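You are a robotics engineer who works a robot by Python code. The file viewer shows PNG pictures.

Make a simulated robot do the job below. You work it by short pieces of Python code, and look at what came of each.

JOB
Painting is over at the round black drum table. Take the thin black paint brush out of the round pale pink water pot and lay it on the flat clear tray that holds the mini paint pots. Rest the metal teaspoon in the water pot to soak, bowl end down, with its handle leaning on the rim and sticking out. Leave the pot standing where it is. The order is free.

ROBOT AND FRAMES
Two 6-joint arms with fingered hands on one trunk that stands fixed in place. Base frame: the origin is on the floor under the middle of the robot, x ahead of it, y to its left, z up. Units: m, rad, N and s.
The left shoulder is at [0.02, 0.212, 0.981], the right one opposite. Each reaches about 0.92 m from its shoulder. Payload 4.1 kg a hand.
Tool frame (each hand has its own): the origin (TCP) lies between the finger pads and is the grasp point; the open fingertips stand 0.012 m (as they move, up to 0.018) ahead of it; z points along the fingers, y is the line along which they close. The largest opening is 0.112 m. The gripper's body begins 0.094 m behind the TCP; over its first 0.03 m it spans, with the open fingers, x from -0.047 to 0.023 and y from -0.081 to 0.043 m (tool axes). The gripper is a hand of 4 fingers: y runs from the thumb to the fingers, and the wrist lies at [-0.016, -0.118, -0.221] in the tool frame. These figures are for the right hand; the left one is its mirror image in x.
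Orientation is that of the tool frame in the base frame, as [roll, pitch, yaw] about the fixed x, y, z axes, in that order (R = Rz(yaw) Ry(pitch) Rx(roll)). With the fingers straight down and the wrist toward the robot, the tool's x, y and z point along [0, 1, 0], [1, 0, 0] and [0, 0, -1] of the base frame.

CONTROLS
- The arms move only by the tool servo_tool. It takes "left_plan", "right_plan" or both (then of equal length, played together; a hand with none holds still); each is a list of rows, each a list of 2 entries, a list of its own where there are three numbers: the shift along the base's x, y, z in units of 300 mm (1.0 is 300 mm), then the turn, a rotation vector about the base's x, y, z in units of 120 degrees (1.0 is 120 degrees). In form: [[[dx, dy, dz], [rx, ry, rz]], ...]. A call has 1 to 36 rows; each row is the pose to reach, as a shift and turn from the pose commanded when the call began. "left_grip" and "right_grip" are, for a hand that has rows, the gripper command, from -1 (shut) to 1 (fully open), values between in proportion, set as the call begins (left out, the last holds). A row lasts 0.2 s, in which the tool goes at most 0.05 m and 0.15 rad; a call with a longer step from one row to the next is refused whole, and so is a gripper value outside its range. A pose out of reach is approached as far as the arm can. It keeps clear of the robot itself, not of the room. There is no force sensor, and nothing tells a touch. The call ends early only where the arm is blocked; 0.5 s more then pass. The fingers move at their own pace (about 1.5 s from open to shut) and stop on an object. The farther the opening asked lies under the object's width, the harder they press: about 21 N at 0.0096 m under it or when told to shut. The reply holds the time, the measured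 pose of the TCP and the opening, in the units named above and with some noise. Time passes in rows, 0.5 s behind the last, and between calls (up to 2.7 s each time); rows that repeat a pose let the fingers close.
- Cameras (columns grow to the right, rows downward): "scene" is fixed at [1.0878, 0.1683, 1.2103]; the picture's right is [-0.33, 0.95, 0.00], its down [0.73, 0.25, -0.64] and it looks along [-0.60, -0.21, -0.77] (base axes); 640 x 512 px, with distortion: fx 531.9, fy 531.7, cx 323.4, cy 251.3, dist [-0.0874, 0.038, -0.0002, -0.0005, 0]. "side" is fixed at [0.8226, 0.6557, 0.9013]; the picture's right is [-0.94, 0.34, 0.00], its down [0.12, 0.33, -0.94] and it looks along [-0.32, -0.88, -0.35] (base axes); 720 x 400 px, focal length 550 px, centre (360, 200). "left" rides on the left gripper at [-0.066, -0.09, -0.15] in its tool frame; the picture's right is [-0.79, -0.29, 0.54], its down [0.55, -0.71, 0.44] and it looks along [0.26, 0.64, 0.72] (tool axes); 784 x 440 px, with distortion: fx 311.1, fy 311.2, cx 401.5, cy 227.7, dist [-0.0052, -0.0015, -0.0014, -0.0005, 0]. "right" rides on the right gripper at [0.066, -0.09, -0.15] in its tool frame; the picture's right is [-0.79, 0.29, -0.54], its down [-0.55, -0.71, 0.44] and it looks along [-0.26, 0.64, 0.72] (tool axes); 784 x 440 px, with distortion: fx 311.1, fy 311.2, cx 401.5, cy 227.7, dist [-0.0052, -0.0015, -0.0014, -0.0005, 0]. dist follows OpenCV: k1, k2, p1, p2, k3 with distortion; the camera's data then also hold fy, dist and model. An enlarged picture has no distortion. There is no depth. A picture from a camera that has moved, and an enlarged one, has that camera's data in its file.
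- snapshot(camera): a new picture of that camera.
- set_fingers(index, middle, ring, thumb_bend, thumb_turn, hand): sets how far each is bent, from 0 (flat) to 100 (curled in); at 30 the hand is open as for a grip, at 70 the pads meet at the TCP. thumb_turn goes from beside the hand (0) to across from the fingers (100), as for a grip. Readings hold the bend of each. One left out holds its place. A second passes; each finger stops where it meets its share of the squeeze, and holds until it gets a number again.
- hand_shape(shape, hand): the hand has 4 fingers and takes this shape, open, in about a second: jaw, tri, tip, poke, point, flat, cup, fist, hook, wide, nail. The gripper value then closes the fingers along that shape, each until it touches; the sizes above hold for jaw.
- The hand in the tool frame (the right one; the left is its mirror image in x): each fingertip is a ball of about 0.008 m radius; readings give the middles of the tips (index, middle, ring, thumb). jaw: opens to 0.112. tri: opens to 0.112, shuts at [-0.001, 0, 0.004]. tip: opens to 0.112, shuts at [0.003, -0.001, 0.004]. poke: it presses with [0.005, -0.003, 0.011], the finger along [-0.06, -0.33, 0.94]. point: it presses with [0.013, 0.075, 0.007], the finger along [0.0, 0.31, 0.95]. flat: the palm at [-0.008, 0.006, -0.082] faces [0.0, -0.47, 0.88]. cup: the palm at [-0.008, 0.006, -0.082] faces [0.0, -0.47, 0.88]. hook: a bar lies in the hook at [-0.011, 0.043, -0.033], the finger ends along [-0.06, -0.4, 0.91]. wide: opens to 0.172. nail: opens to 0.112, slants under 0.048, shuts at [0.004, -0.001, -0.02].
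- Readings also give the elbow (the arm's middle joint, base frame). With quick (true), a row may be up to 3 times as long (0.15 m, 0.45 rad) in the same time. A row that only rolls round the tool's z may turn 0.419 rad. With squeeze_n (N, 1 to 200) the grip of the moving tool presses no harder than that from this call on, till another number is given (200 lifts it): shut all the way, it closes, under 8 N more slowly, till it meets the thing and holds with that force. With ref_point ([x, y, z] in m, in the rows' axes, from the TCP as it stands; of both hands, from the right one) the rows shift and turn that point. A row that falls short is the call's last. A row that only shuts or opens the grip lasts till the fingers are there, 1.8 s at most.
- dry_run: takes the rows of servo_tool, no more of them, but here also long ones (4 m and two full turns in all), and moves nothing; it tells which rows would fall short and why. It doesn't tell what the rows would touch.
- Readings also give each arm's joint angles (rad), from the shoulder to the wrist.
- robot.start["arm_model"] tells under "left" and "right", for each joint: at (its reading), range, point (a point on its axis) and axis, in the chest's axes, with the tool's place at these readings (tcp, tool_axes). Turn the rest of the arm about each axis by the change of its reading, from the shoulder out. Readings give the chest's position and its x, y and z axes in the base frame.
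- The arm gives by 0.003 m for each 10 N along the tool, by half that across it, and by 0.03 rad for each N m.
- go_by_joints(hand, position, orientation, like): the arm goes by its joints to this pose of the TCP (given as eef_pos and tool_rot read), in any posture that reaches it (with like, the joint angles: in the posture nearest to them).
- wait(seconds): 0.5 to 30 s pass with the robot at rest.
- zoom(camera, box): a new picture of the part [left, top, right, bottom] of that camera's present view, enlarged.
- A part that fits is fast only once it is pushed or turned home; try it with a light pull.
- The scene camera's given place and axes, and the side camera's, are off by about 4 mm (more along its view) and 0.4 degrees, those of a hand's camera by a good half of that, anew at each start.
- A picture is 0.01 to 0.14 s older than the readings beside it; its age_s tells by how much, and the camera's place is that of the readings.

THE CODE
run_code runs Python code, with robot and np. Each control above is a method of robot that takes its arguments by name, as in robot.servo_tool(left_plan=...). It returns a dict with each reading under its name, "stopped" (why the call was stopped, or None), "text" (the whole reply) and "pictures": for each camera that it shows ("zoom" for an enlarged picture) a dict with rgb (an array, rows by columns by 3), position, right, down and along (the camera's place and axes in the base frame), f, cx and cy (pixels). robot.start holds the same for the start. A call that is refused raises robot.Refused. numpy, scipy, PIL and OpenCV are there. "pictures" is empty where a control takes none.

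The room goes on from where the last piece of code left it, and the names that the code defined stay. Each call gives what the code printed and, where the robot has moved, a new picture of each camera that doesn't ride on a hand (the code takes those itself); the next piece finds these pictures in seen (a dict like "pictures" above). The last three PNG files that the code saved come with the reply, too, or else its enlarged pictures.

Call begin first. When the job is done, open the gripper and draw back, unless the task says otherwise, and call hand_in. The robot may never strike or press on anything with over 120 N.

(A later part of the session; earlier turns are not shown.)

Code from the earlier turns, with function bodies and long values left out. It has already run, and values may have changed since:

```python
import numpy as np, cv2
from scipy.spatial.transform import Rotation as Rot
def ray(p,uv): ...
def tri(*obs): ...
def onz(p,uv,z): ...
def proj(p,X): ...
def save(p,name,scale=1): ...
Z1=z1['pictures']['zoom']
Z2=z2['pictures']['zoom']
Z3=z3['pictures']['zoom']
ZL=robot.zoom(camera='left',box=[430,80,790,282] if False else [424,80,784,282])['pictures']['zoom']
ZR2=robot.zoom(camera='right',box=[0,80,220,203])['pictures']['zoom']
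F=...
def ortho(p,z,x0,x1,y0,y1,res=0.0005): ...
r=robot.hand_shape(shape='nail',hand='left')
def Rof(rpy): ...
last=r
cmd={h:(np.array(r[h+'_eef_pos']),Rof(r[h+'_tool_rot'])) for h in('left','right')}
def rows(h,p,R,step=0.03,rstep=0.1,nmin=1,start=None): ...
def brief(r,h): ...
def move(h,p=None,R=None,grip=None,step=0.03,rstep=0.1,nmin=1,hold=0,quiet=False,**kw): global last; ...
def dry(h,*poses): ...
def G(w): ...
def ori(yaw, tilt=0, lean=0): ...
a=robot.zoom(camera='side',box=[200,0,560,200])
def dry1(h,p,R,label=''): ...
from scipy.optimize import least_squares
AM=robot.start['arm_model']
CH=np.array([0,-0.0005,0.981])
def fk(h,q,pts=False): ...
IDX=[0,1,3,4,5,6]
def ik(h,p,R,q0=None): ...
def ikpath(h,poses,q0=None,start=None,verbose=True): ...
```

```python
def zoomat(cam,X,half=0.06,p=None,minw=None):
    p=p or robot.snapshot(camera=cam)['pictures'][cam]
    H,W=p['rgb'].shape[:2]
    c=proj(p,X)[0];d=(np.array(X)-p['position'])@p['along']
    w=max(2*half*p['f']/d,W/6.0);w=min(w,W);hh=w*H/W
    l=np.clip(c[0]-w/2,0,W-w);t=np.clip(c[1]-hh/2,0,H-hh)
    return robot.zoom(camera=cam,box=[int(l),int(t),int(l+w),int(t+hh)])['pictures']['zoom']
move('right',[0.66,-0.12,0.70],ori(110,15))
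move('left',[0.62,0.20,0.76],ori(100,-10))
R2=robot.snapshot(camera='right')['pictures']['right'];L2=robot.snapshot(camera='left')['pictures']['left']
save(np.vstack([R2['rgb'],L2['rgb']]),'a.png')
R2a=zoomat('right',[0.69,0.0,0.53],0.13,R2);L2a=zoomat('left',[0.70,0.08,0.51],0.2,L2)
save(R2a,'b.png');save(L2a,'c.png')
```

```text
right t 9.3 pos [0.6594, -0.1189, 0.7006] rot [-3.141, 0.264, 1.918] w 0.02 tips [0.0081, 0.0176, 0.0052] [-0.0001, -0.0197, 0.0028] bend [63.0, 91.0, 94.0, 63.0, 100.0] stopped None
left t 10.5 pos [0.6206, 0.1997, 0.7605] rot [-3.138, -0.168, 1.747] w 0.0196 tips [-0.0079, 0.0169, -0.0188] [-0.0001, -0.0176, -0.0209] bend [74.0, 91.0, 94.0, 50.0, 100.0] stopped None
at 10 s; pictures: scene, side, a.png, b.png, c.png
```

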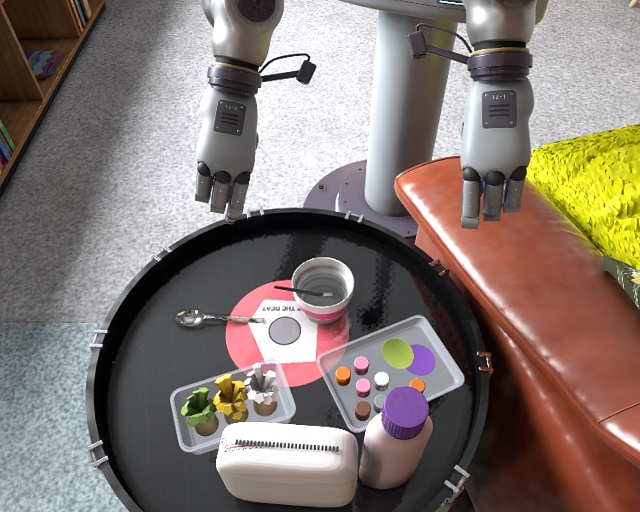

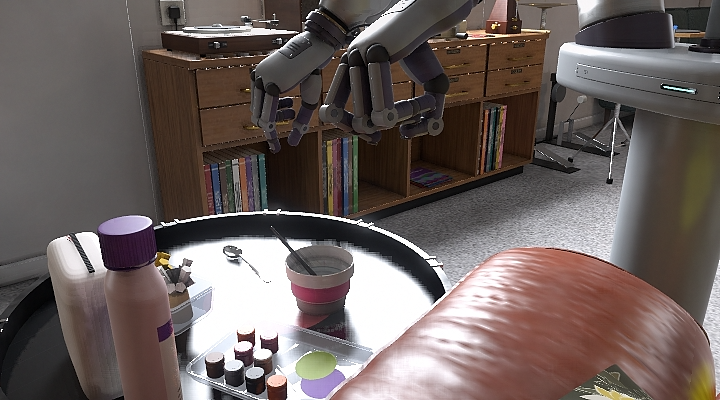

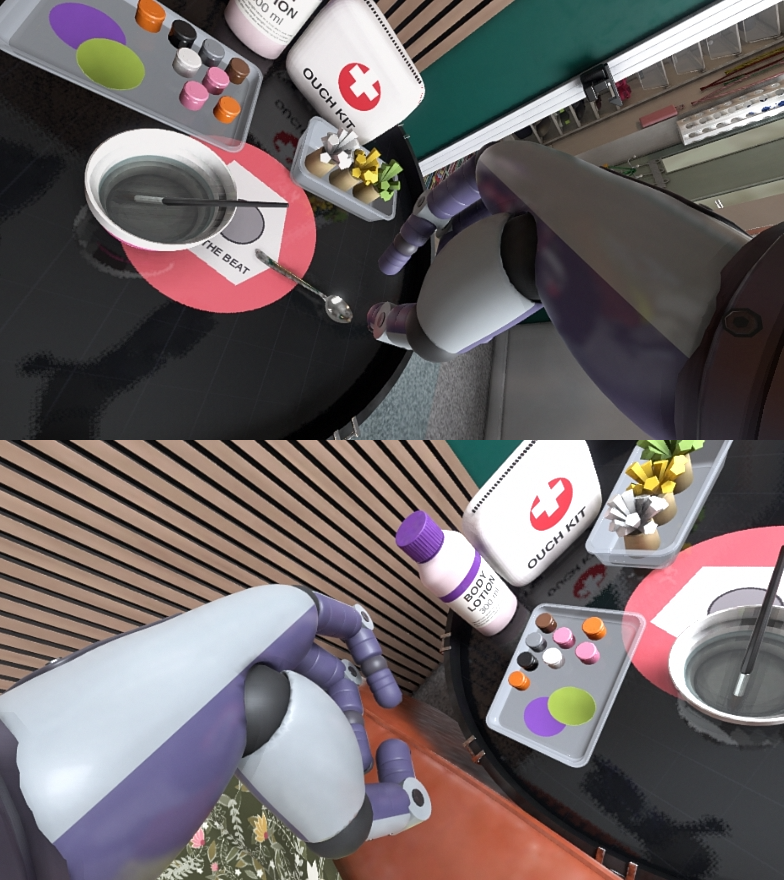

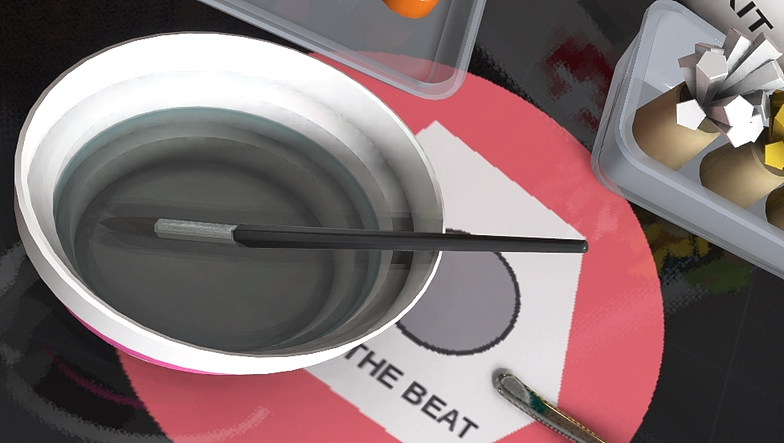

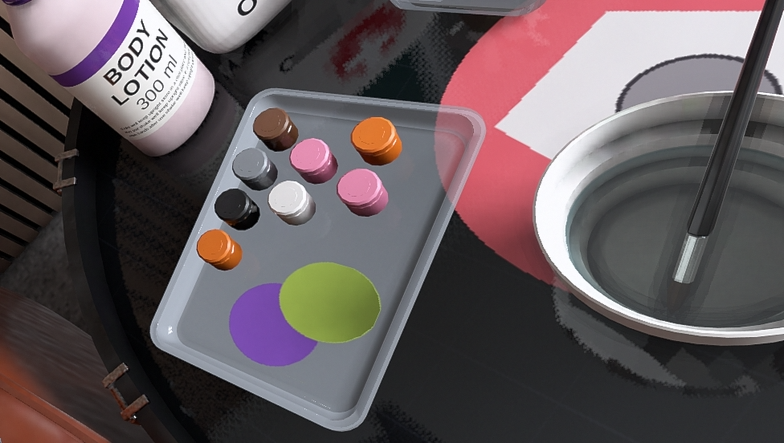

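```python
OBS=[]
for k,o in F.items():
    for c,(p,uv) in o.items(): OBS.append((k,c,p,uv))
for k,uv in dict(brushtop=(587,246),ferrule=(235,234),ferrule_end=(157,227),pent2=(435,120),pent3=(587,211),sp_end=(495,372)).items(): OBS.append((k,'R',R2a,uv))
for k,uv in dict(sp_neck=(325,298),sp_tip=(350,320),orange=(227,105),pink=(193,92),white=(187,57),brown=(238,66),orange2=(149,10),pent1=(236,291)).items(): OBS.append((k,'R',R2,uv))
for k,uv in dict(ferrule=(697,234),ferrule_end=(682,281),pent2=(495,127),pent3=(606,11),orange=(373,136),pink=(359,187),white=(287,199),brown=(272,125),orange2=(216,246)).items(): OBS.append((k,'L',L2a,uv))
CAL={c:np.zeros(6) for c in 'SDRL'}
def cor(p,c,x=None):
    x=CAL[c] if x is None else x
    A=np.stack([p['right'],p['down'],p['along']],1)
    U,_,V=np.linalg.svd(A);A=U@V
    B=A@Rot.from_rotvec(x[3:]).as_matrix()
    q=dict(p);q['position']=np.array(p['position'])+A@x[:3];q['right'],q['down'],q['along']=B.T
    return q
def BA(OBS,FIX={}):
    names=sorted(set(o[0] for o in OBS)-set(FIX))
    X0=[tri(*[(cor(p,c),uv) for k,c,p,uv in OBS if k==n])[0] for n in names]
    sg={'S':[.003,.003,.005]+[.005]*3,'D':[.003,.003,.005]+[.005]*3,'R':[.0015,.0015,.003]+[.003]*3,'L':[.0015,.0015,.003]+[.003]*3}
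    def f(x,rep=False):
        cal=dict(zip('SDRL',x[:24].reshape(4,6)));P=dict(zip(names,x[24:].reshape(-1,3)));P.update(FIX)
        res=[]
        for k,c,p,uv in OBS:
            o,d=ray(cor(p,c,cal[c]),uv);e=np.cross(P[k]-o,d)
            s=0.0012 if k.startswith('sp_') else 0.0006
            res+=list(e/s)
            if rep and np.linalg.norm(e)>0.0012: print('res',k,c,round(np.linalg.norm(e),4))
        for c in 'SDRL':res+=list(cal[c]/np.array(sg[c]))
        pz=[P[k][2] for k in P if k.startswith('pent')];res+=list((np.array(pz)-np.mean(pz))/0.0002)
        pz=[P[k][2] for k in ('orange','pink','white','brown','orange2')];res+=list((np.array(pz)-np.mean(pz))/0.0003)
        return np.array(res)
    s=least_squares(f,np.r_[np.concatenate([CAL[c] for c in 'SDRL']),np.ravel(X0)],loss='soft_l1',x_scale=0.001)
    f(s.x,True)
    for c,v in zip('SDRL',s.x[:24].reshape(4,6)):CAL[c]=v.copy();print(c,v)
    P=dict(zip(names,s.x[24:].reshape(-1,3)))
    for k,v in P.items():print(k,v)
    return P
P=BA(OBS)
bd=P['ferrule_end']-P['brushtop'];bd/=np.linalg.norm(bd);print('dir',bd,'heading',np.degrees(np.arctan2(bd[1],bd[0])),'incl',np.degrees(np.arcsin(-bd[2])))
o,d=ray(cor(R2a,'R'),(101,223));t=np.linalg.lstsq(np.stack([bd,-d],1),o-P['brushtop'],rcond=None)[0];print('len',t[0],P['brushtop']+bd*t[0])
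save(ortho(cor(L2a,'L'),0.503,0.59,0.85,0.0,0.28,0.0003),'o.png')
```

```text
res sp_end R 0.0014
res sp_neck D 0.002
res sp_tip R 0.0017
res sp_tip L 0.0017
res pent2 L 0.0018
res pent3 S 0.003
res white S 0.0015
res pent3 R 0.0115
res orange R 0.0013
res pink R 0.0021
res pent1 R 0.0046
S [-0.0002  0.0014 -0.      0.0001 -0.0047 -0.0066]
D [ 0.0046  0.0004  0.0014  0.0009  0.0001 -0.0027]
R [ 0.0014  0.0022 -0.0024 -0.0082 -0.0008  0.0009]
L [ 0.0015 -0.0011  0.0012 -0.0002  0.0063 -0.0006]
brown [0.7963 0.1218 0.5226]
brushtop [ 0.6978 -0.0433  0.598 ]
ferrule [0.644  0.0103 0.5323]
ferrule_end [0.6321 0.0218 0.5218]
orange [0.756  0.0808 0.5228]
orange2 [0.74   0.1837 0.5226]
pent1 [ 0.6637 -0.0844  0.4986]
pent2 [0.7392 0.0323 0.4986]
pent3 [ 0.7691 -0.035   0.4986]
pink [0.732  0.1003 0.5228]
sp_end [ 0.7004 -0.0645  0.5003]
sp_neck [ 0.7315 -0.1541  0.5097]
sp_tip [ 0.7447 -0.1972  0.508 ]
white [0.7459 0.1349 0.5229]
dir [-0.5482  0.5433 -0.6359] heading 135.25851692896802 incl 39.486732160476286
len 0.13386308485234177 [0.6244 0.0294 0.5128]
at 10 s; pictures: o.png
```

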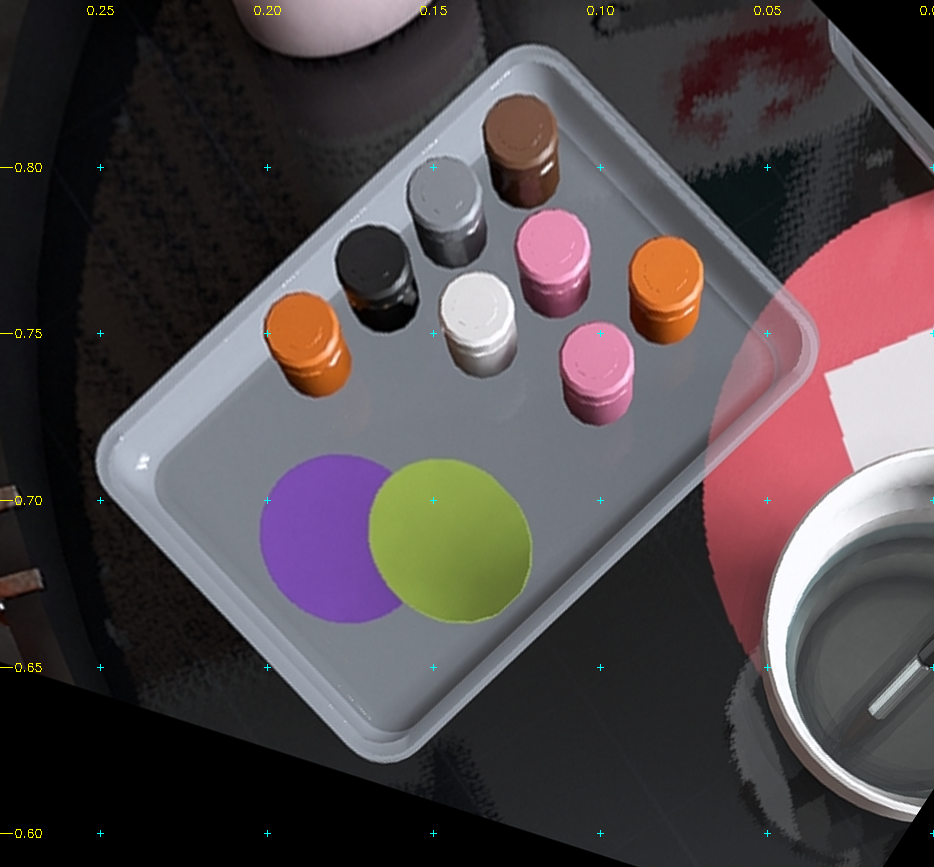

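```python
def overlay(p,c,pts,scale=1,r=4):
    im=np.ascontiguousarray(np.asarray(p['rgb']).astype(np.uint8)).copy()
    if scale!=1: im=cv2.resize(im,None,fx=scale,fy=scale,interpolation=cv2.INTER_CUBIC)
    q=cor(p,c)
    for X in pts:
        u,v=(proj(q,X)[0]+0.5)*scale-0.5
        if abs(u)<5000 and abs(v)<5000: cv2.circle(im,(int(round(u)),int(round(v))),r,(0,255,0),1)
    return im
save(overlay(R2a,'R',P.values(),1.5),'a.png')
save(overlay(R2,'R',P.values(),2)[:800,:1000],'b.png')
D3=robot.zoom(camera='side',box=[180,305,380,400])['pictures']['zoom'];save(D3,'c.png')
```

```text
at 10 s; pictures: a.png, b.png, c.png
```

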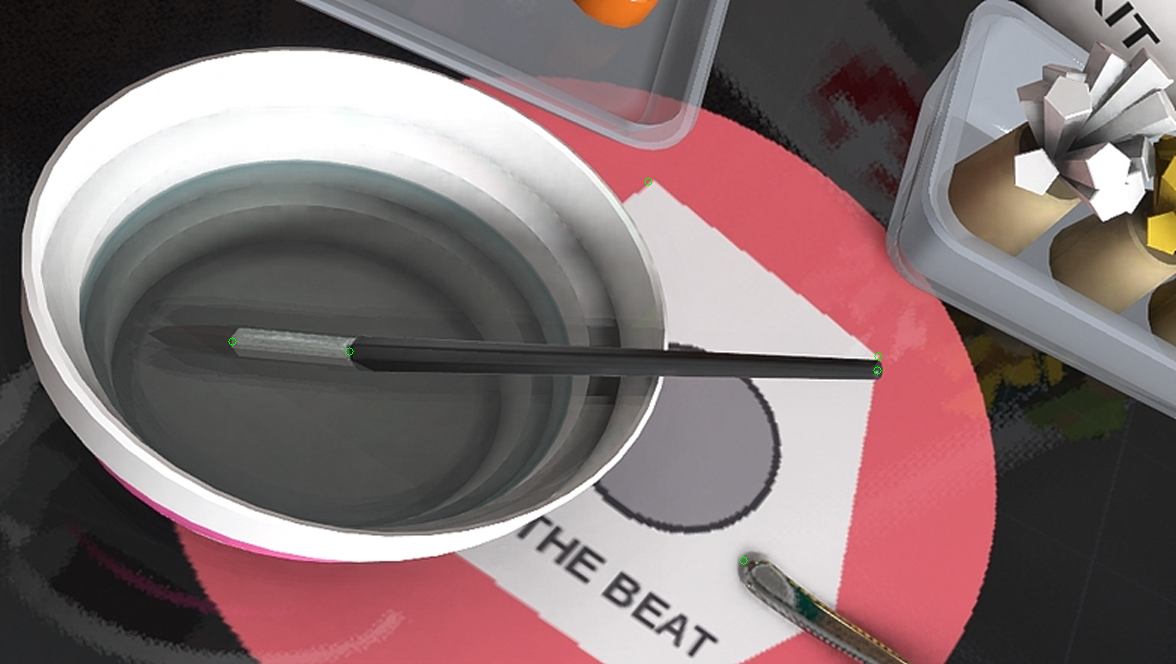

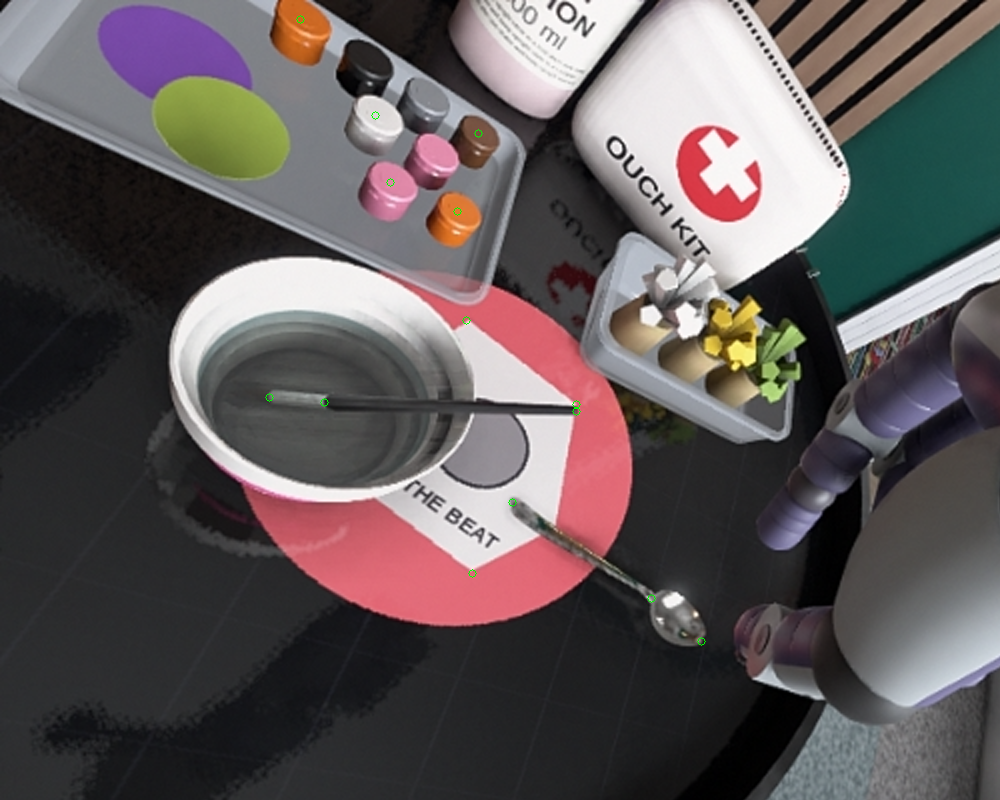

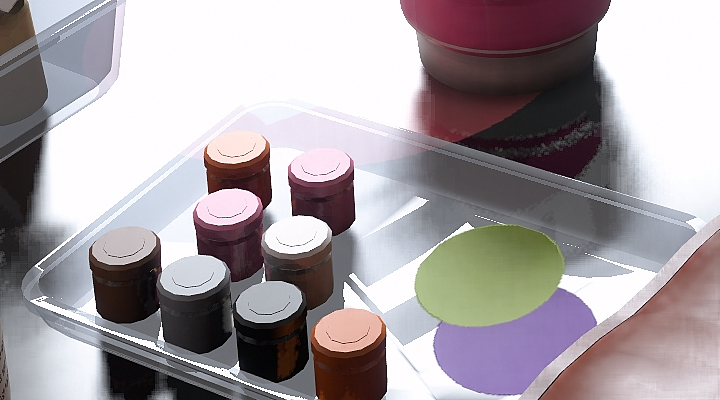

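```python
OBS=[o for o in OBS if not((o[0]=='pent3' and (o[2] is R2a or o[1]=='S')) or (o[0] in('pent1','pink') and o[2] is R2))]
OBS.append(('pent1','R',R2,(235.5,284)))
P=BA(OBS)
bd=P['ferrule_end']-P['brushtop'];bd/=np.linalg.norm(bd);print('dir',bd,'heading',np.degrees(np.arctan2(bd[1],bd[0])),'incl',np.degrees(np.arcsin(-bd[2])))
def fitcircle(obs,x0):
    def f(x):
        return [np.linalg.norm(onz(cor(p,c),uv,x[2])[:2]-x[:2])-x[3] for c,p,uv in obs]
    s=least_squares(f,x0);return s.x,np.abs(s.fun).max()
rimobs=[('S',Z1,uv) for uv in[(385,150),(474,79),(564,150),(476,222)]]+[('D',Z2,uv) for uv in[(317,177),(516,166),(420,128),(415,218)]]+[('R',R2a,uv) for uv in[(443,225),(200,32),(15,165),(280,356)]]+[('L',ZL,uv) for uv in[(291,290),(490,283),(390,212),(390,362)]]
print('rim',fitcircle(rimobs,[0.645,0.012,0.565,0.046]))
# tray rim edges: points on the 4 outer edges from scene zoom and left zoom
E={0:[('S',Z3,(75,208)),('S',Z3,(400,72)),('L',L2a,(486,132)),('L',L2a,(362,420)),('R',ZR2,(5,389)),('R',ZR2,(500,386))],
   1:[('S',Z3,(63,245)),('S',Z3,(172,467)),('L',L2a,(280,88)),('L',L2a,(465,109))],
   2:[('S',Z3,(438,80)),('S',Z3,(576,284)),('L',L2a,(160,350)),('L',L2a,(325,429))],
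   3:[('S',Z3,(565,322)),('S',Z3,(455,373)),('L',L2a,(151,322)),('L',L2a,(250,100))]}
def ft(x):
    c=x[:2];u=np.array([np.cos(x[2]),np.sin(x[2])]);n=np.array([u[1],-u[0]]);res=[]
    for e,L in E.items():
        for cc,p,uv in L:
            q=onz(cor(p,cc),uv,x[5])[:2]-c
            res.append([q@n+x[4],q@u+x[3],q@u-x[3],q@n-x[4]][e])
    return res
s=least_squares(ft,[0.71,0.14,2.3,0.09,0.06,0.51]);print('tray',s.x,np.degrees(s.x[2]),np.round(s.fun,4))
TC=s.x[:2];TU=np.array([np.cos(s.x[2]),np.sin(s.x[2])]);TN=np.array([TU[1],-TU[0]])
for k in('orange','pink','white','brown','orange2'):print(k,(P[k][:2]-TC)@TU,(P[k][:2]-TC)@TN)
g=tri((cor(Z3,'S'),(344,204)),(cor(L2a,'L'),(329,302)),(cor(D3,'D'),(490,275)));print('green',g,(g[0][:2]-TC)@TU,(g[0][:2]-TC)@TN)
for uv in[(402,110),(81,255),(540,305)]:
    q=onz(cor(Z3,'S'),uv,0.501)[:2]-TC;print('floor corner',q@TU,q@TN)
```

```text
res sp_end R 0.0013
res sp_neck D 0.0021
res sp_tip R 0.002
res sp_tip L 0.0015
res pent2 L 0.0017
res white S 0.0013
res orange R 0.0015
res orange2 R 0.0012
S [-0.0002  0.0009 -0.0009 -0.0017 -0.0041 -0.0078]
D [ 0.0044  0.0008  0.0011 -0.     -0.     -0.0026]
R [ 0.001   0.0027 -0.0029 -0.0057 -0.0002  0.0006]
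L [ 0.0012 -0.001   0.0017 -0.001   0.0054 -0.0002]
brown [0.7967 0.1229 0.5221]
brushtop [ 0.6983 -0.0427  0.5971]
ferrule [0.6443 0.011  0.5312]
ferrule_end [0.6324 0.0226 0.5206]
orange [0.7564 0.0818 0.5222]
orange2 [0.7402 0.1848 0.5221]
pent1 [ 0.6646 -0.0831  0.4976]
pent2 [0.7397 0.0332 0.4976]
pent3 [ 0.7694 -0.0341  0.4976]
pink [0.7326 0.1013 0.5223]
sp_end [ 0.7009 -0.0638  0.4992]
sp_neck [ 0.7322 -0.1536  0.5086]
sp_tip [ 0.7454 -0.1969  0.5069]
white [0.7461 0.136  0.5223]
dir [-0.5481  0.5427 -0.6364] heading 135.27900263960206 incl 39.52749529673073
rim (array([0.6436, 0.0114, 0.5639, 0.0468]), np.float64(0.0017830974309489267))
tray [0.7243 0.1425 2.3335 0.0924 0.065  0.512 ] 133.69935693772888 [ 0.0014 -0.0012  0.      0.0011 -0.0001 -0.0012 -0.0002  0.0002 -0.0007
  0.0007 -0.0007 -0.0001  0.0002  0.0006 -0.0007 -0.0003  0.001   0.    ]
orange -0.06609391258968032 -0.018711295872753327
pink -0.03550165519059648 -0.022426121348136645
white -0.01978168089628202 0.011283207826425104
brown -0.0641664768885143 0.03882833847197736
orange2 0.019582372865256242 0.04080226108480866
green (array([0.6879, 0.1458, 0.5002]), [0.0002, 0.0002, 0.0002]) 0.027516540724786508 -0.02398142102461417
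floor corner 0.0740252554849761 -0.054088415159606926
floor corner -0.08541275011653289 -0.04786245282036106
floor corner 0.07856004813152404 0.050308786170672755
at 10 s; pictures: none, as the robot has not moved
```

```python
wob=[('R',R2a,(uv[0]/1.5,uv[1]/1.5)) for uv in[(330,160),(180,187),(82,310),(565,370),(480,215)]]+[('L',L2a,uv) for uv in[(566,235),(700,147),(610,175)]]+[('S',Z1,uv) for uv in[(474,125),(545,180),(403,172)]]
print('water',fitcircle(wob,[0.645,0.012,0.54,0.04]))
yp=np.array([0.315,0.947,0.06]);yp/=np.linalg.norm(yp);zp=np.array([0,0,1.])-yp*yp[2];zp/=np.linalg.norm(zp);xp=np.cross(yp,zp)
PF=np.stack([xp,yp,zp],1);PC=np.array([0.0036,-0.0005,0.0035])
def pinch(X,head,tilt,lean,PF=PF,PC=PC):
    R=ori(head,tilt,0)
    return R,None
def pose_stick(X,head,incl,rel,lean,PF=PF,PC=PC):
    # stick heading/inclination; lean = roll round the stick; rel = extra tilt about the pinch line
    Rp=ori(head,incl,lean)@Rot.from_euler('y',-np.radians(rel)).as_matrix()
    R=Rp@PF.T
    return np.array(X)-R@PC,R
Xg=P['brushtop']+bd*0.070;print(Xg)
Xp=np.r_[TC+TU*0.008+TN*-0.034,0.509];print(Xp)
for rel in(-10,0,10):
    for lg,lp in((0,0),(0,10),(0,20),(5,15),(10,10),(10,25)):
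        print('rel',rel,'lean',lg,lp)
        ikpath('right',[pose_stick(Xg,135.3,39.5,rel,lg),pose_stick(Xp+[0,0,0.08],125,0,rel,lp),pose_stick(Xp,125,0,rel,lp)])
```

```text
water (array([0.6437, 0.0112, 0.5347, 0.0378]), np.float64(0.0019295526923332265))
[ 0.6599 -0.0047  0.5525]
[0.6942 0.1248 0.509 ]
rel -10 lean 0 0
   right [ 0.66  -0.006  0.557] q [-0.09  1.56  1.43 -2.85  0.84  2.08] err 0.0000 worst 0.0000 maxstep 0.13
   right [0.696 0.121 0.592] q [-0.3   1.65  0.92 -1.45  0.14  1.38] err 0.0000 worst 0.0000 maxstep 0.84
   right [0.696 0.121 0.512] q [-0.28  1.9   0.61 -1.21  0.14  1.13] err 0.0080 worst 0.0080 maxstep 0.81
rel -10 lean 0 10
   right [ 0.66  -0.006  0.557] q [-0.09  1.56  1.43 -2.85  0.84  2.08] err 0.0000 worst 0.0000 maxstep 0.13
   right [0.695 0.121 0.592] q [-0.17  1.64  0.9  -2.86  0.09  2.69] err 0.0106 worst 0.0106 maxstep 0.16
   right [0.695 0.121 0.512] q [-0.1   2.06  0.19 -2.86 -0.21  2.64] err 0.0051 worst 0.0113 maxstep 0.54
rel -10 lean 0 20
   right [ 0.66  -0.006  0.557] q [-0.09  1.56  1.43 -2.85  0.84  2.08] err 0.0000 worst 0.0000 maxstep 0.13
   right [0.695 0.12  0.591] q [-0.2   1.64  0.98 -2.86  0.29  2.73] err 0.0376 worst 0.0376 maxstep 0.11
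   right [0.695 0.12  0.511] q [-0.28  1.88  0.7  -0.07 -0.31 -0.01] err 0.0000 worst 0.0389 maxstep 2.79
rel -10 lean 5 15
   right [ 0.66  -0.006  0.557] q [-0.1   1.57  1.43 -2.86  0.86  2.1 ] err 0.0152 worst 0.0152 maxstep 0.18
   right [0.695 0.121 0.591] q [-0.18  1.64  0.94 -2.86  0.19  2.71] err 0.0244 worst 0.0244 maxstep 0.15
   right [0.695 0.121 0.511] q [-0.11  2.06  0.25 -2.58 -0.13  2.37] err 0.0181 worst 0.0253 maxstep 0.50
rel -10 lean 10 10
   right [ 0.66  -0.007  0.557] q [-0.1   1.57  1.43 -2.86  0.87  2.11] err 0.0318 worst 0.0318 maxstep 0.22
   right [0.695 0.121 0.592] q [-0.17  1.64  0.9  -2.86  0.09  2.69] err 0.0106 worst 0.0251 maxstep 0.17
   right [0.695 0.121 0.512] q [-0.1   2.06  0.19 -2.86 -0.21  2.64] err 0.0051 worst 0.0113 maxstep 0.54
rel -10 lean 10 25
   right [ 0.66  -0.007  0.557] q [-0.1   1.57  1.43 -2.86  0.87  2.11] err 0.0318 worst 0.0318 maxstep 0.22
   right [0.695 0.12  0.591] q [-0.21  1.65  1.02 -2.86  0.41  2.76] err 0.0503 worst 0.0503 maxstep 0.11
   right [0.695 0.12  0.511] q [-0.14  2.06  0.28 -2.86  0.02  2.69] err 0.0475 worst 0.0518 maxstep 0.56
rel 0 lean 0 0
   right [ 0.66  -0.006  0.557] q [-0.12  1.63  1.43 -2.82  1.03  1.99] err 0.0000 worst 0.0000 maxstep 0.14
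   right [0.695 0.121 0.592] q [-0.31  1.64  0.98 -1.94  0.28  1.77] err 0.0000 worst 0.0000 maxstep 0.38
   right [0.695 0.121 0.512] q [-0.33  1.97  0.48 -1.33  0.28  1.15] err 0.0003 worst 0.0003 maxstep 0.55
rel 0 lean 0 10
   right [ 0.66  -0.006  0.557] q [-0.12  1.63  1.43 -2.82  1.03  1.99] err 0.0000 worst 0.0000 maxstep 0.14
   right [0.695 0.121 0.592] q [-0.21  1.62  1.05 -2.78  0.34  2.54] err 0.0000 worst 0.0000 maxstep 0.15
   right [0.695 0.121 0.512] q [-0.16  1.87  0.71 -2.8   0.25  2.52] err 0.0000 worst 0.0000 maxstep 0.20
rel 0 lean 0 20
   right [ 0.66  -0.006  0.557] q [-0.12  1.63  1.43 -2.82  1.03  1.99] err 0.0000 worst 0.0000 maxstep 0.14
   right [0.695 0.121 0.592] q [-0.22  1.64  1.09 -2.86  0.52  2.67] err 0.0206 worst 0.0206 maxstep 0.12
   right [0.695 0.121 0.512] q [-0.17  1.91  0.71 -2.86  0.4   2.63] err 0.0231 worst 0.0231 maxstep 0.23
rel 0 lean 5 15
   right [ 0.66  -0.006  0.557] q [-0.11  1.63  1.43 -2.86  1.06  2.02] err 0.0116 worst 0.0116 maxstep 0.18
   right [0.695 0.121 0.592] q [-0.21  1.62  1.07 -2.86  0.42  2.64] err 0.0085 worst 0.0085 maxstep 0.13
   right [0.695 0.121 0.512] q [-0.16  1.88  0.71 -2.86  0.32  2.6 ] err 0.0107 worst 0.0107 maxstep 0.21
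rel 0 lean 10 10
   right [ 0.659 -0.006  0.557] q [-0.12  1.64  1.42 -2.86  1.08  2.04] err 0.0278 worst 0.0278 maxstep 0.22
   right [0.695 0.121 0.592] q [-0.21  1.62  1.05 -2.78  0.34  2.54] err 0.0000 worst 0.0186 maxstep 0.16
   right [0.695 0.121 0.512] q [-0.16  1.87  0.71 -2.8   0.25  2.52] err 0.0000 worst 0.0000 maxstep 0.20
rel 0 lean 10 25
   right [ 0.659 -0.006  0.557] q [-0.12  1.64  1.42 -2.86  1.08  2.04] err 0.0278 worst 0.0278 maxstep 0.22
   right [0.694 0.121 0.592] q [-0.23  1.66  1.11 -2.86  0.62  2.7 ] err 0.0320 worst 0.0320 maxstep 0.11
   right [0.694 0.121 0.512] q [-0.18  1.94  0.7  -2.86  0.49  2.66] err 0.0348 worst 0.0348 maxstep 0.25
rel 10 lean 0 0
   right [ 0.659 -0.005  0.558] q [-0.14  1.71  1.38 -2.81  1.21  1.9 ] err 0.0000 worst 0.0000 maxstep 0.15
   right [0.695 0.122 0.593] q [-0.35  1.66  0.99 -2.03  0.45  1.8 ] err 0.0000 worst 0.0000 maxstep 0.27
   right [0.695 0.122 0.513] q [-0.33  1.96  0.57 -1.8   0.4   1.52] err 0.0000 worst 0.0000 maxstep 0.28
rel 10 lean 0 10
   right [ 0.659 -0.005  0.558] q [-0.14  1.71  1.38 -2.81  1.21  1.9 ] err 0.0000 worst 0.0000 maxstep 0.15
   right [0.695 0.122 0.593] q [-0.28  1.64  1.11 -2.6   0.54  2.33] err 0.0000 worst 0.0000 maxstep 0.14
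   right [0.695 0.122 0.513] q [-0.23  1.89  0.78 -2.6   0.47  2.28] err 0.0000 worst 0.0000 maxstep 0.19
rel 10 lean 0 20
   right [ 0.659 -0.005  0.558] q [-0.14  1.71  1.38 -2.81  1.21  1.9 ] err 0.0000 worst 0.0000 maxstep 0.15
   right [0.694 0.121 0.592] q [-0.24  1.66  1.15 -2.86  0.71  2.59] err 0.0038 worst 0.0038 maxstep 0.13
   right [0.694 0.121 0.512] q [-0.19  1.91  0.8  -2.86  0.61  2.55] err 0.0074 worst 0.0074 maxstep 0.20
rel 10 lean 5 15
   right [ 0.659 -0.005  0.557] q [-0.13  1.72  1.38 -2.86  1.23  1.94] err 0.0096 worst 0.0096 maxstep 0.19
   right [0.694 0.121 0.593] q [-0.25  1.64  1.13 -2.77  0.62  2.5 ] err 0.0000 worst 0.0032 maxstep 0.13
   right [0.694 0.121 0.513] q [-0.2   1.89  0.8  -2.81  0.54  2.48] err 0.0000 worst 0.0000 maxstep 0.19
rel 10 lean 10 10
   right [ 0.659 -0.006  0.557] q [-0.14  1.73  1.37 -2.86  1.26  1.97] err 0.0252 worst 0.0252 maxstep 0.22
   right [0.695 0.122 0.593] q [-0.28  1.64  1.11 -2.6   0.54  2.33] err 0.0000 worst 0.0132 maxstep 0.15
   right [0.695 0.122 0.513] q [-0.23  1.89  0.78 -2.6   0.47  2.28] err 0.0000 worst 0.0000 maxstep 0.19
rel 10 lean 10 25
   right [ 0.659 -0.006  0.557] q [-0.14  1.73  1.37 -2.86  1.26  1.97] err 0.0252 worst 0.0252 maxstep 0.22
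   right [0.694 0.121 0.592] q [-0.24  1.69  1.15 -2.86  0.8   2.63] err 0.0141 worst 0.0214 maxstep 0.11
   right [0.694 0.121 0.512] q [-0.2   1.95  0.77 -2.86  0.69  2.59] err 0.0177 worst 0.0177 maxstep 0.22
at 10 s; pictures: none, as the robot has not moved
```

```python
move('left',[0.66,0.34,0.80],ori(80,10))
pg,Rg=pose_stick(Xg,135.3,39.5,3,-3)
print(pg,Rg)
ikpath('right',[(pg+[0,0,0.10],Rg),(pg,Rg)])
dry('right',(pg+[0,0,0.10],Rg),(pg,Rg))
move('right',pg+[0,0,0.10],Rg,grip=G(0.017),step=0.02,rstep=0.07,hold=2)
H=pg+[0,0,0.12]
a=zoomat('scene',H,0.13);b=zoomat('side',H,0.16);c=zoomat('left',H,0.16)
save(a,'a.png');save(b,'b.png');save(c,'c.png');HA,HB,HC=a,b,c;hr=last
```

```text
!! t: 11.8
left_eef_pos: [0.6439, 0.2786, 0.7813]
left_tool_rot: [-3.13, 0.014, 1.561]
left_grip_width: 0.0196
left_shape: nail
left_bend: [74.0, 91.0, 94.0, 50.0, 100.0]
left_fingertips: [[-0.0079, 0.0169, -0.0188], [0.0111, -0.0163, -0.0345], [0.0271, -0.0209, -0.0445], [-0.0001, -0.0176, -0.0209]]
left_joint angles: [0.248, 0.81, 0.0, 1.463, 2.587, -0.202, -3.002]
left_elbow: [0.3056, 0.3594, 1.1703]
left hand out of reach, approached as far as the arm can: row 4 (row 4: joint 6 at its end (1 is at the shoulder); short by 0.018 m and 0.07 rad)
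right_eef_pos: [0.6594, -0.1192, 0.7006]
right_tool_rot: [-3.141, 0.264, 1.918]
right_grip_width: 0.02
right_shape: tip
right_bend: [63.0, 91.0, 94.0, 63.0, 100.0]
right_fingertips: [[0.0081, 0.0176, 0.0052], [-0.0103, -0.0162, -0.0353], [-0.0266, -0.0215, -0.0463], [-0.0001, -0.0197, 0.0028]]
right_joint angles: [-0.031, 1.075, 0.0, 1.7, -2.44, 0.442, 1.855]
right_elbow: [0.3659, -0.2508, 1.1212]
left joints allow a turn about the tool's z of: [0.0, 0.0]
chest position: [0.0001, -0.0009, 0.9816]
chest axes: [[1.0, 0.0, 0.0], [0.0, 1.0, 0.0], [0.0, 0.0, 1.0]]
left t 11.8 pos [0.6439, 0.2786, 0.7813] rot [-3.13, 0.014, 1.561] w 0.0196 tips [-0.0079, 0.0169, -0.0188] [-0.0001, -0.0176, -0.0209] bend [74.0, 91.0, 94.0, 50.0, 100.0] stopped None
[ 0.6596 -0.0053  0.5575] [[-0.2788  0.8285  0.4856]
 [ 0.7162  0.5162 -0.4696]
 [-0.6398  0.2169 -0.7373]]
   right [ 0.66  -0.005  0.658] q [-0.24  1.4   1.65 -2.64  1.07  1.91] err 0.0000 worst 0.0000 maxstep 0.17
   right [ 0.66  -0.005  0.558] q [-0.16  1.65  1.41 -2.72  1.07  1.92] err 0.0000 worst 0.0000 maxstep 0.09
every row is in reach
right fingertips at the last pose, as now bent (base frame): [[0.674, 0.007, 0.552], [0.632, -0.005, 0.587], [0.626, -0.014, 0.604], [0.645, -0.016, 0.551]]
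right t 13.8 pos [0.6585, -0.0038, 0.6577] rot [2.854, 0.694, 1.945] w 0.0173 tips [0.0074, 0.0154, 0.0043] [-0.0002, -0.0169, 0.0038] bend [65.0, 91.0, 94.0, 65.0, 100.0] stopped None
at 14 s; pictures: scene, side, a.png, b.png, c.png
```

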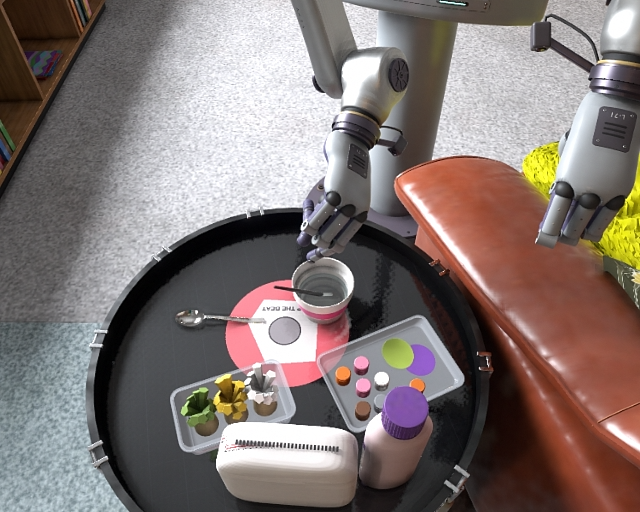

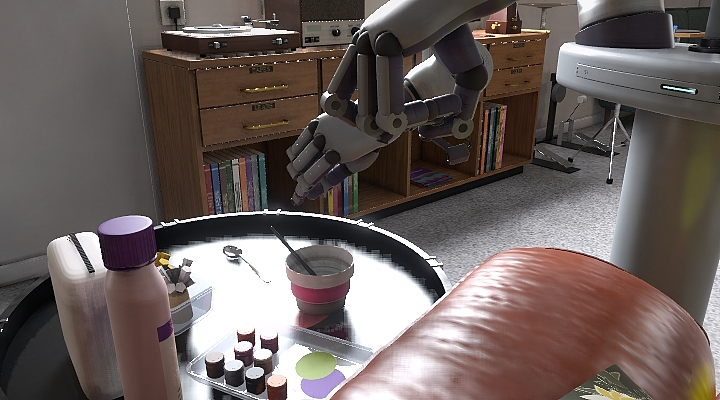

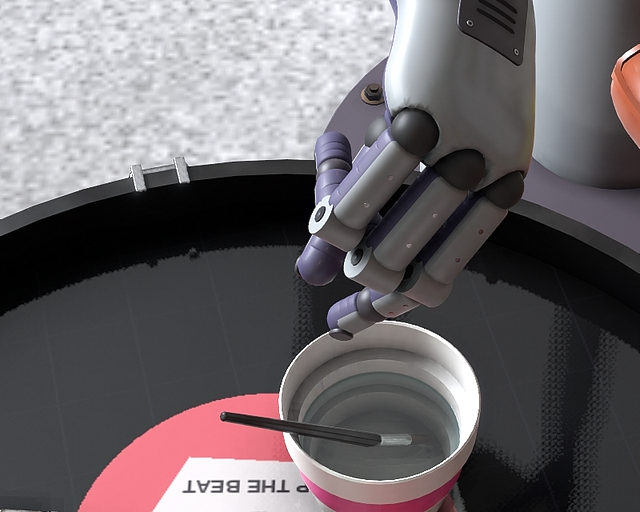

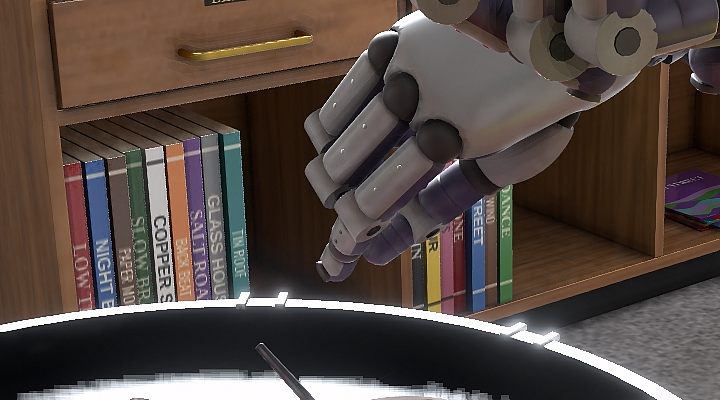

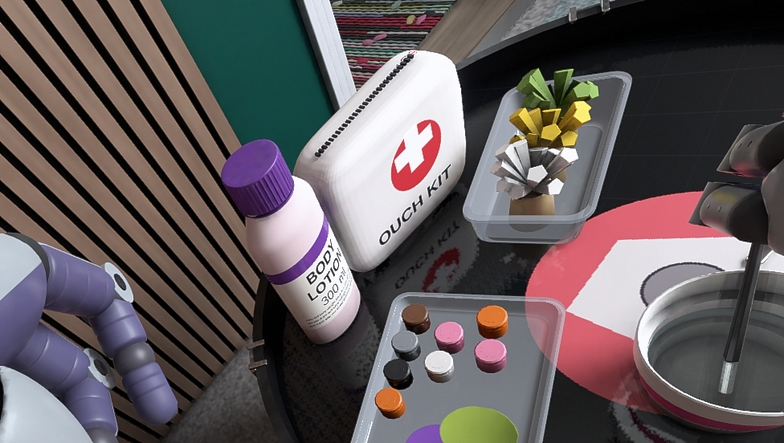

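```python
def tool(h,r=None):
    r=r or last
    return np.array(r[h+'_eef_pos']),Rof(r[h+'_tool_rot'])
def tips(h,r=None):
    r=r or last;p,R=tool(h,r);return np.array(r[h+'_fingertips'])@R.T+p
p,R=tool('right',hr)
POT=np.array([0.6436,0.0114,0.5639]);PR=0.0468
J={}
for k,(ua,ub) in dict(iMCP=((503,188),(440,141)),iPIP=((425,283),(358,220)),mMCP=((461,168),(401,96)),rMCP=((415,130),(386,52)),itip=((345,318),(334,262)),ttip=((318,265),(378,247)),mPIP=((375,270),(328,185))).items():
    X,e=tri((cor(HA,'S'),ua),(cor(HB,'D'),ub));J[k]=R.T@(X-p);Y=X-[0,0,0.1]
    print(k,J[k],e,'at grasp',Y,'dist to rim',np.hypot(np.linalg.norm(Y[:2]-POT[:2])-0.0455,Y[2]-POT[2]))
ring=[POT+[PR*np.cos(a),PR*np.sin(a),0.1] for a in np.linspace(0,2*np.pi,60)]
line=[P['brushtop']+bd*s+[0,0,0.1] for s in np.linspace(0,0.135,28)]
R3=robot.snapshot(camera='right')['pictures']['right']
save(overlay(HA,'S',ring+line+list(tips('right')),1.4,2),'a.png');save(overlay(HB,'D',ring+line+list(tips('right')),1.4,2),'b.png');save(overlay(R3,'R',ring+line+list(tips('right')),1.5,2),'c.png')
```

```text
iMCP [ 0.0116  0.0302 -0.0854] [0.0005, 0.0005] at grasp [0.6385 0.0601 0.6198] dist to rim 0.05603020000328173
iPIP [ 0.0112  0.0344 -0.0342] [0.0009, 0.0009] at grasp [0.6671 0.038  0.5833] dist to rim 0.021798948080705913
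mMCP [-0.0125  0.0357 -0.0853] [0.0002, 0.0002] at grasp [0.6499 0.0457 0.6364] dist to rim 0.07323461825435526
rMCP [-0.0352  0.0297 -0.0868] [0.0004, 0.0004] at grasp [0.6505 0.027  0.6507] dist to rim 0.09130748334701443
itip [0.0058 0.014  0.0055] [0.0002, 0.0002] at grasp [0.6711 0.0051 0.5529] dist to rim 0.020481426526240996
ttip [-0.0004 -0.0197  0.0057] [0.0004, 0.0004] at grasp [ 0.6451 -0.017   0.5494] dist to rim 0.0223515607542537
mPIP [-0.0109  0.0341 -0.0294] [0.0006, 0.0006] at grasp [0.6754 0.0198 0.5937] dist to rim 0.03241027265351128
at 14 s; pictures: a.png, b.png, c.png
```

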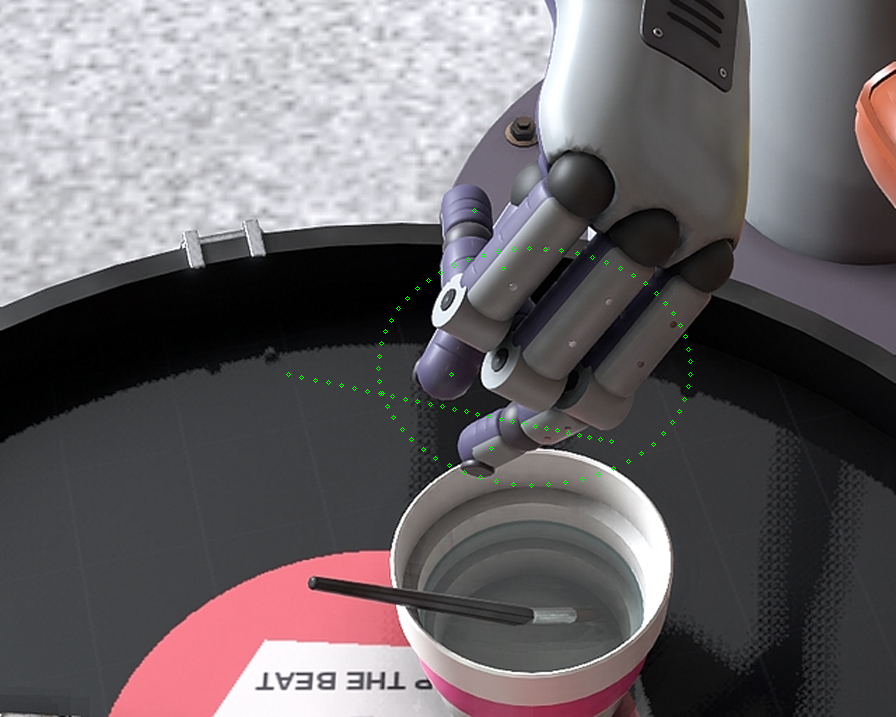

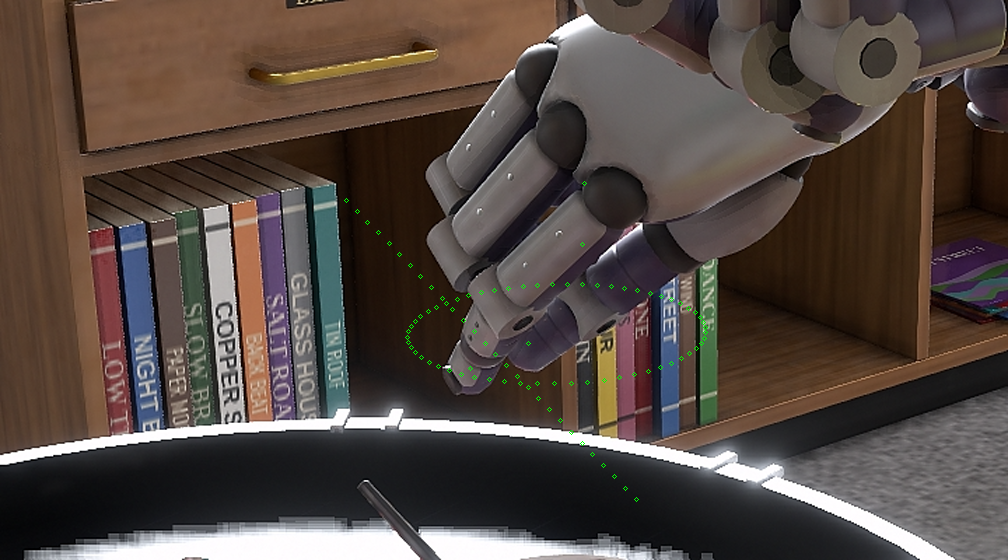

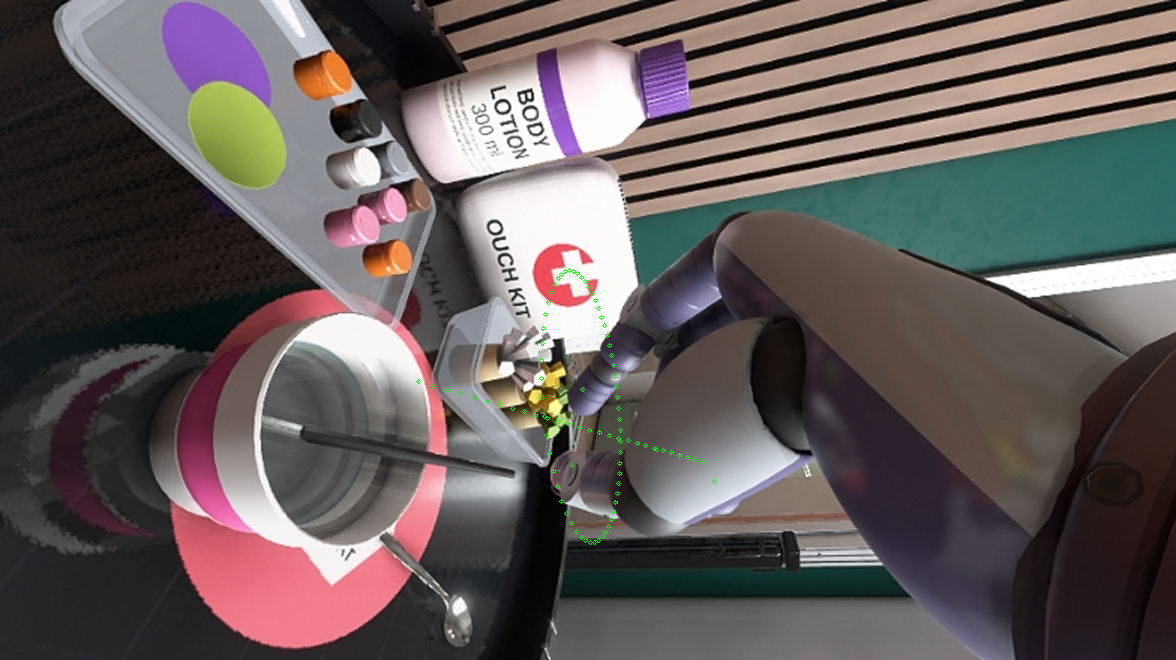

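```python
Xg=P['brushtop']+bd*0.068
pg,Rg=pose_stick(Xg,135.3,39.5,0,-3)
move('right',pg+[0,0,0.045],Rg,step=0.012,hold=2)
def ballov(p,c,centers,lines=(),rad=0.008,scale=1.0):
    im=overlay(p,c,list(lines),scale,2);q=cor(p,c)
    for X in centers:
        pts=[];d=X-q['position'];d/=np.linalg.norm(d);a=np.cross(d,[0,0,1.]);a/=np.linalg.norm(a);b=np.cross(d,a)
        uv=(proj(q,[X+rad*(a*np.cos(t)+b*np.sin(t)) for t in np.linspace(0,2*np.pi,30)])+0.5)*scale-0.5
        for u,v in uv: cv2.circle(im,(int(round(u)),int(round(v))),1,(255,255,0),-1)
    return im
line=[P['brushtop']+bd*s for s in np.linspace(0,0.135,28)]
H=Xg+[0,0,0.025];T=tips('right')[[0,3]]
a=zoomat('scene',H,0.06);b=zoomat('side',H,0.09);c=zoomat('right',H,0.07)
save(ballov(a,'S',T,line,scale=1.3),'a.png');save(ballov(b,'D',T,line,scale=1.3),'b.png');save(ballov(c,'R',T,line,scale=1.3),'c.png')
```

```text
right t 15.3 pos [0.6611, -0.0079, 0.6021] rot [2.88, 0.647, 1.959] w 0.0173 tips [0.0074, 0.0154, 0.0043] [-0.0002, -0.0169, 0.0038] bend [65.0, 91.0, 94.0, 65.0, 100.0] stopped None
at 15 s; pictures: scene, side, a.png, b.png, c.png
```

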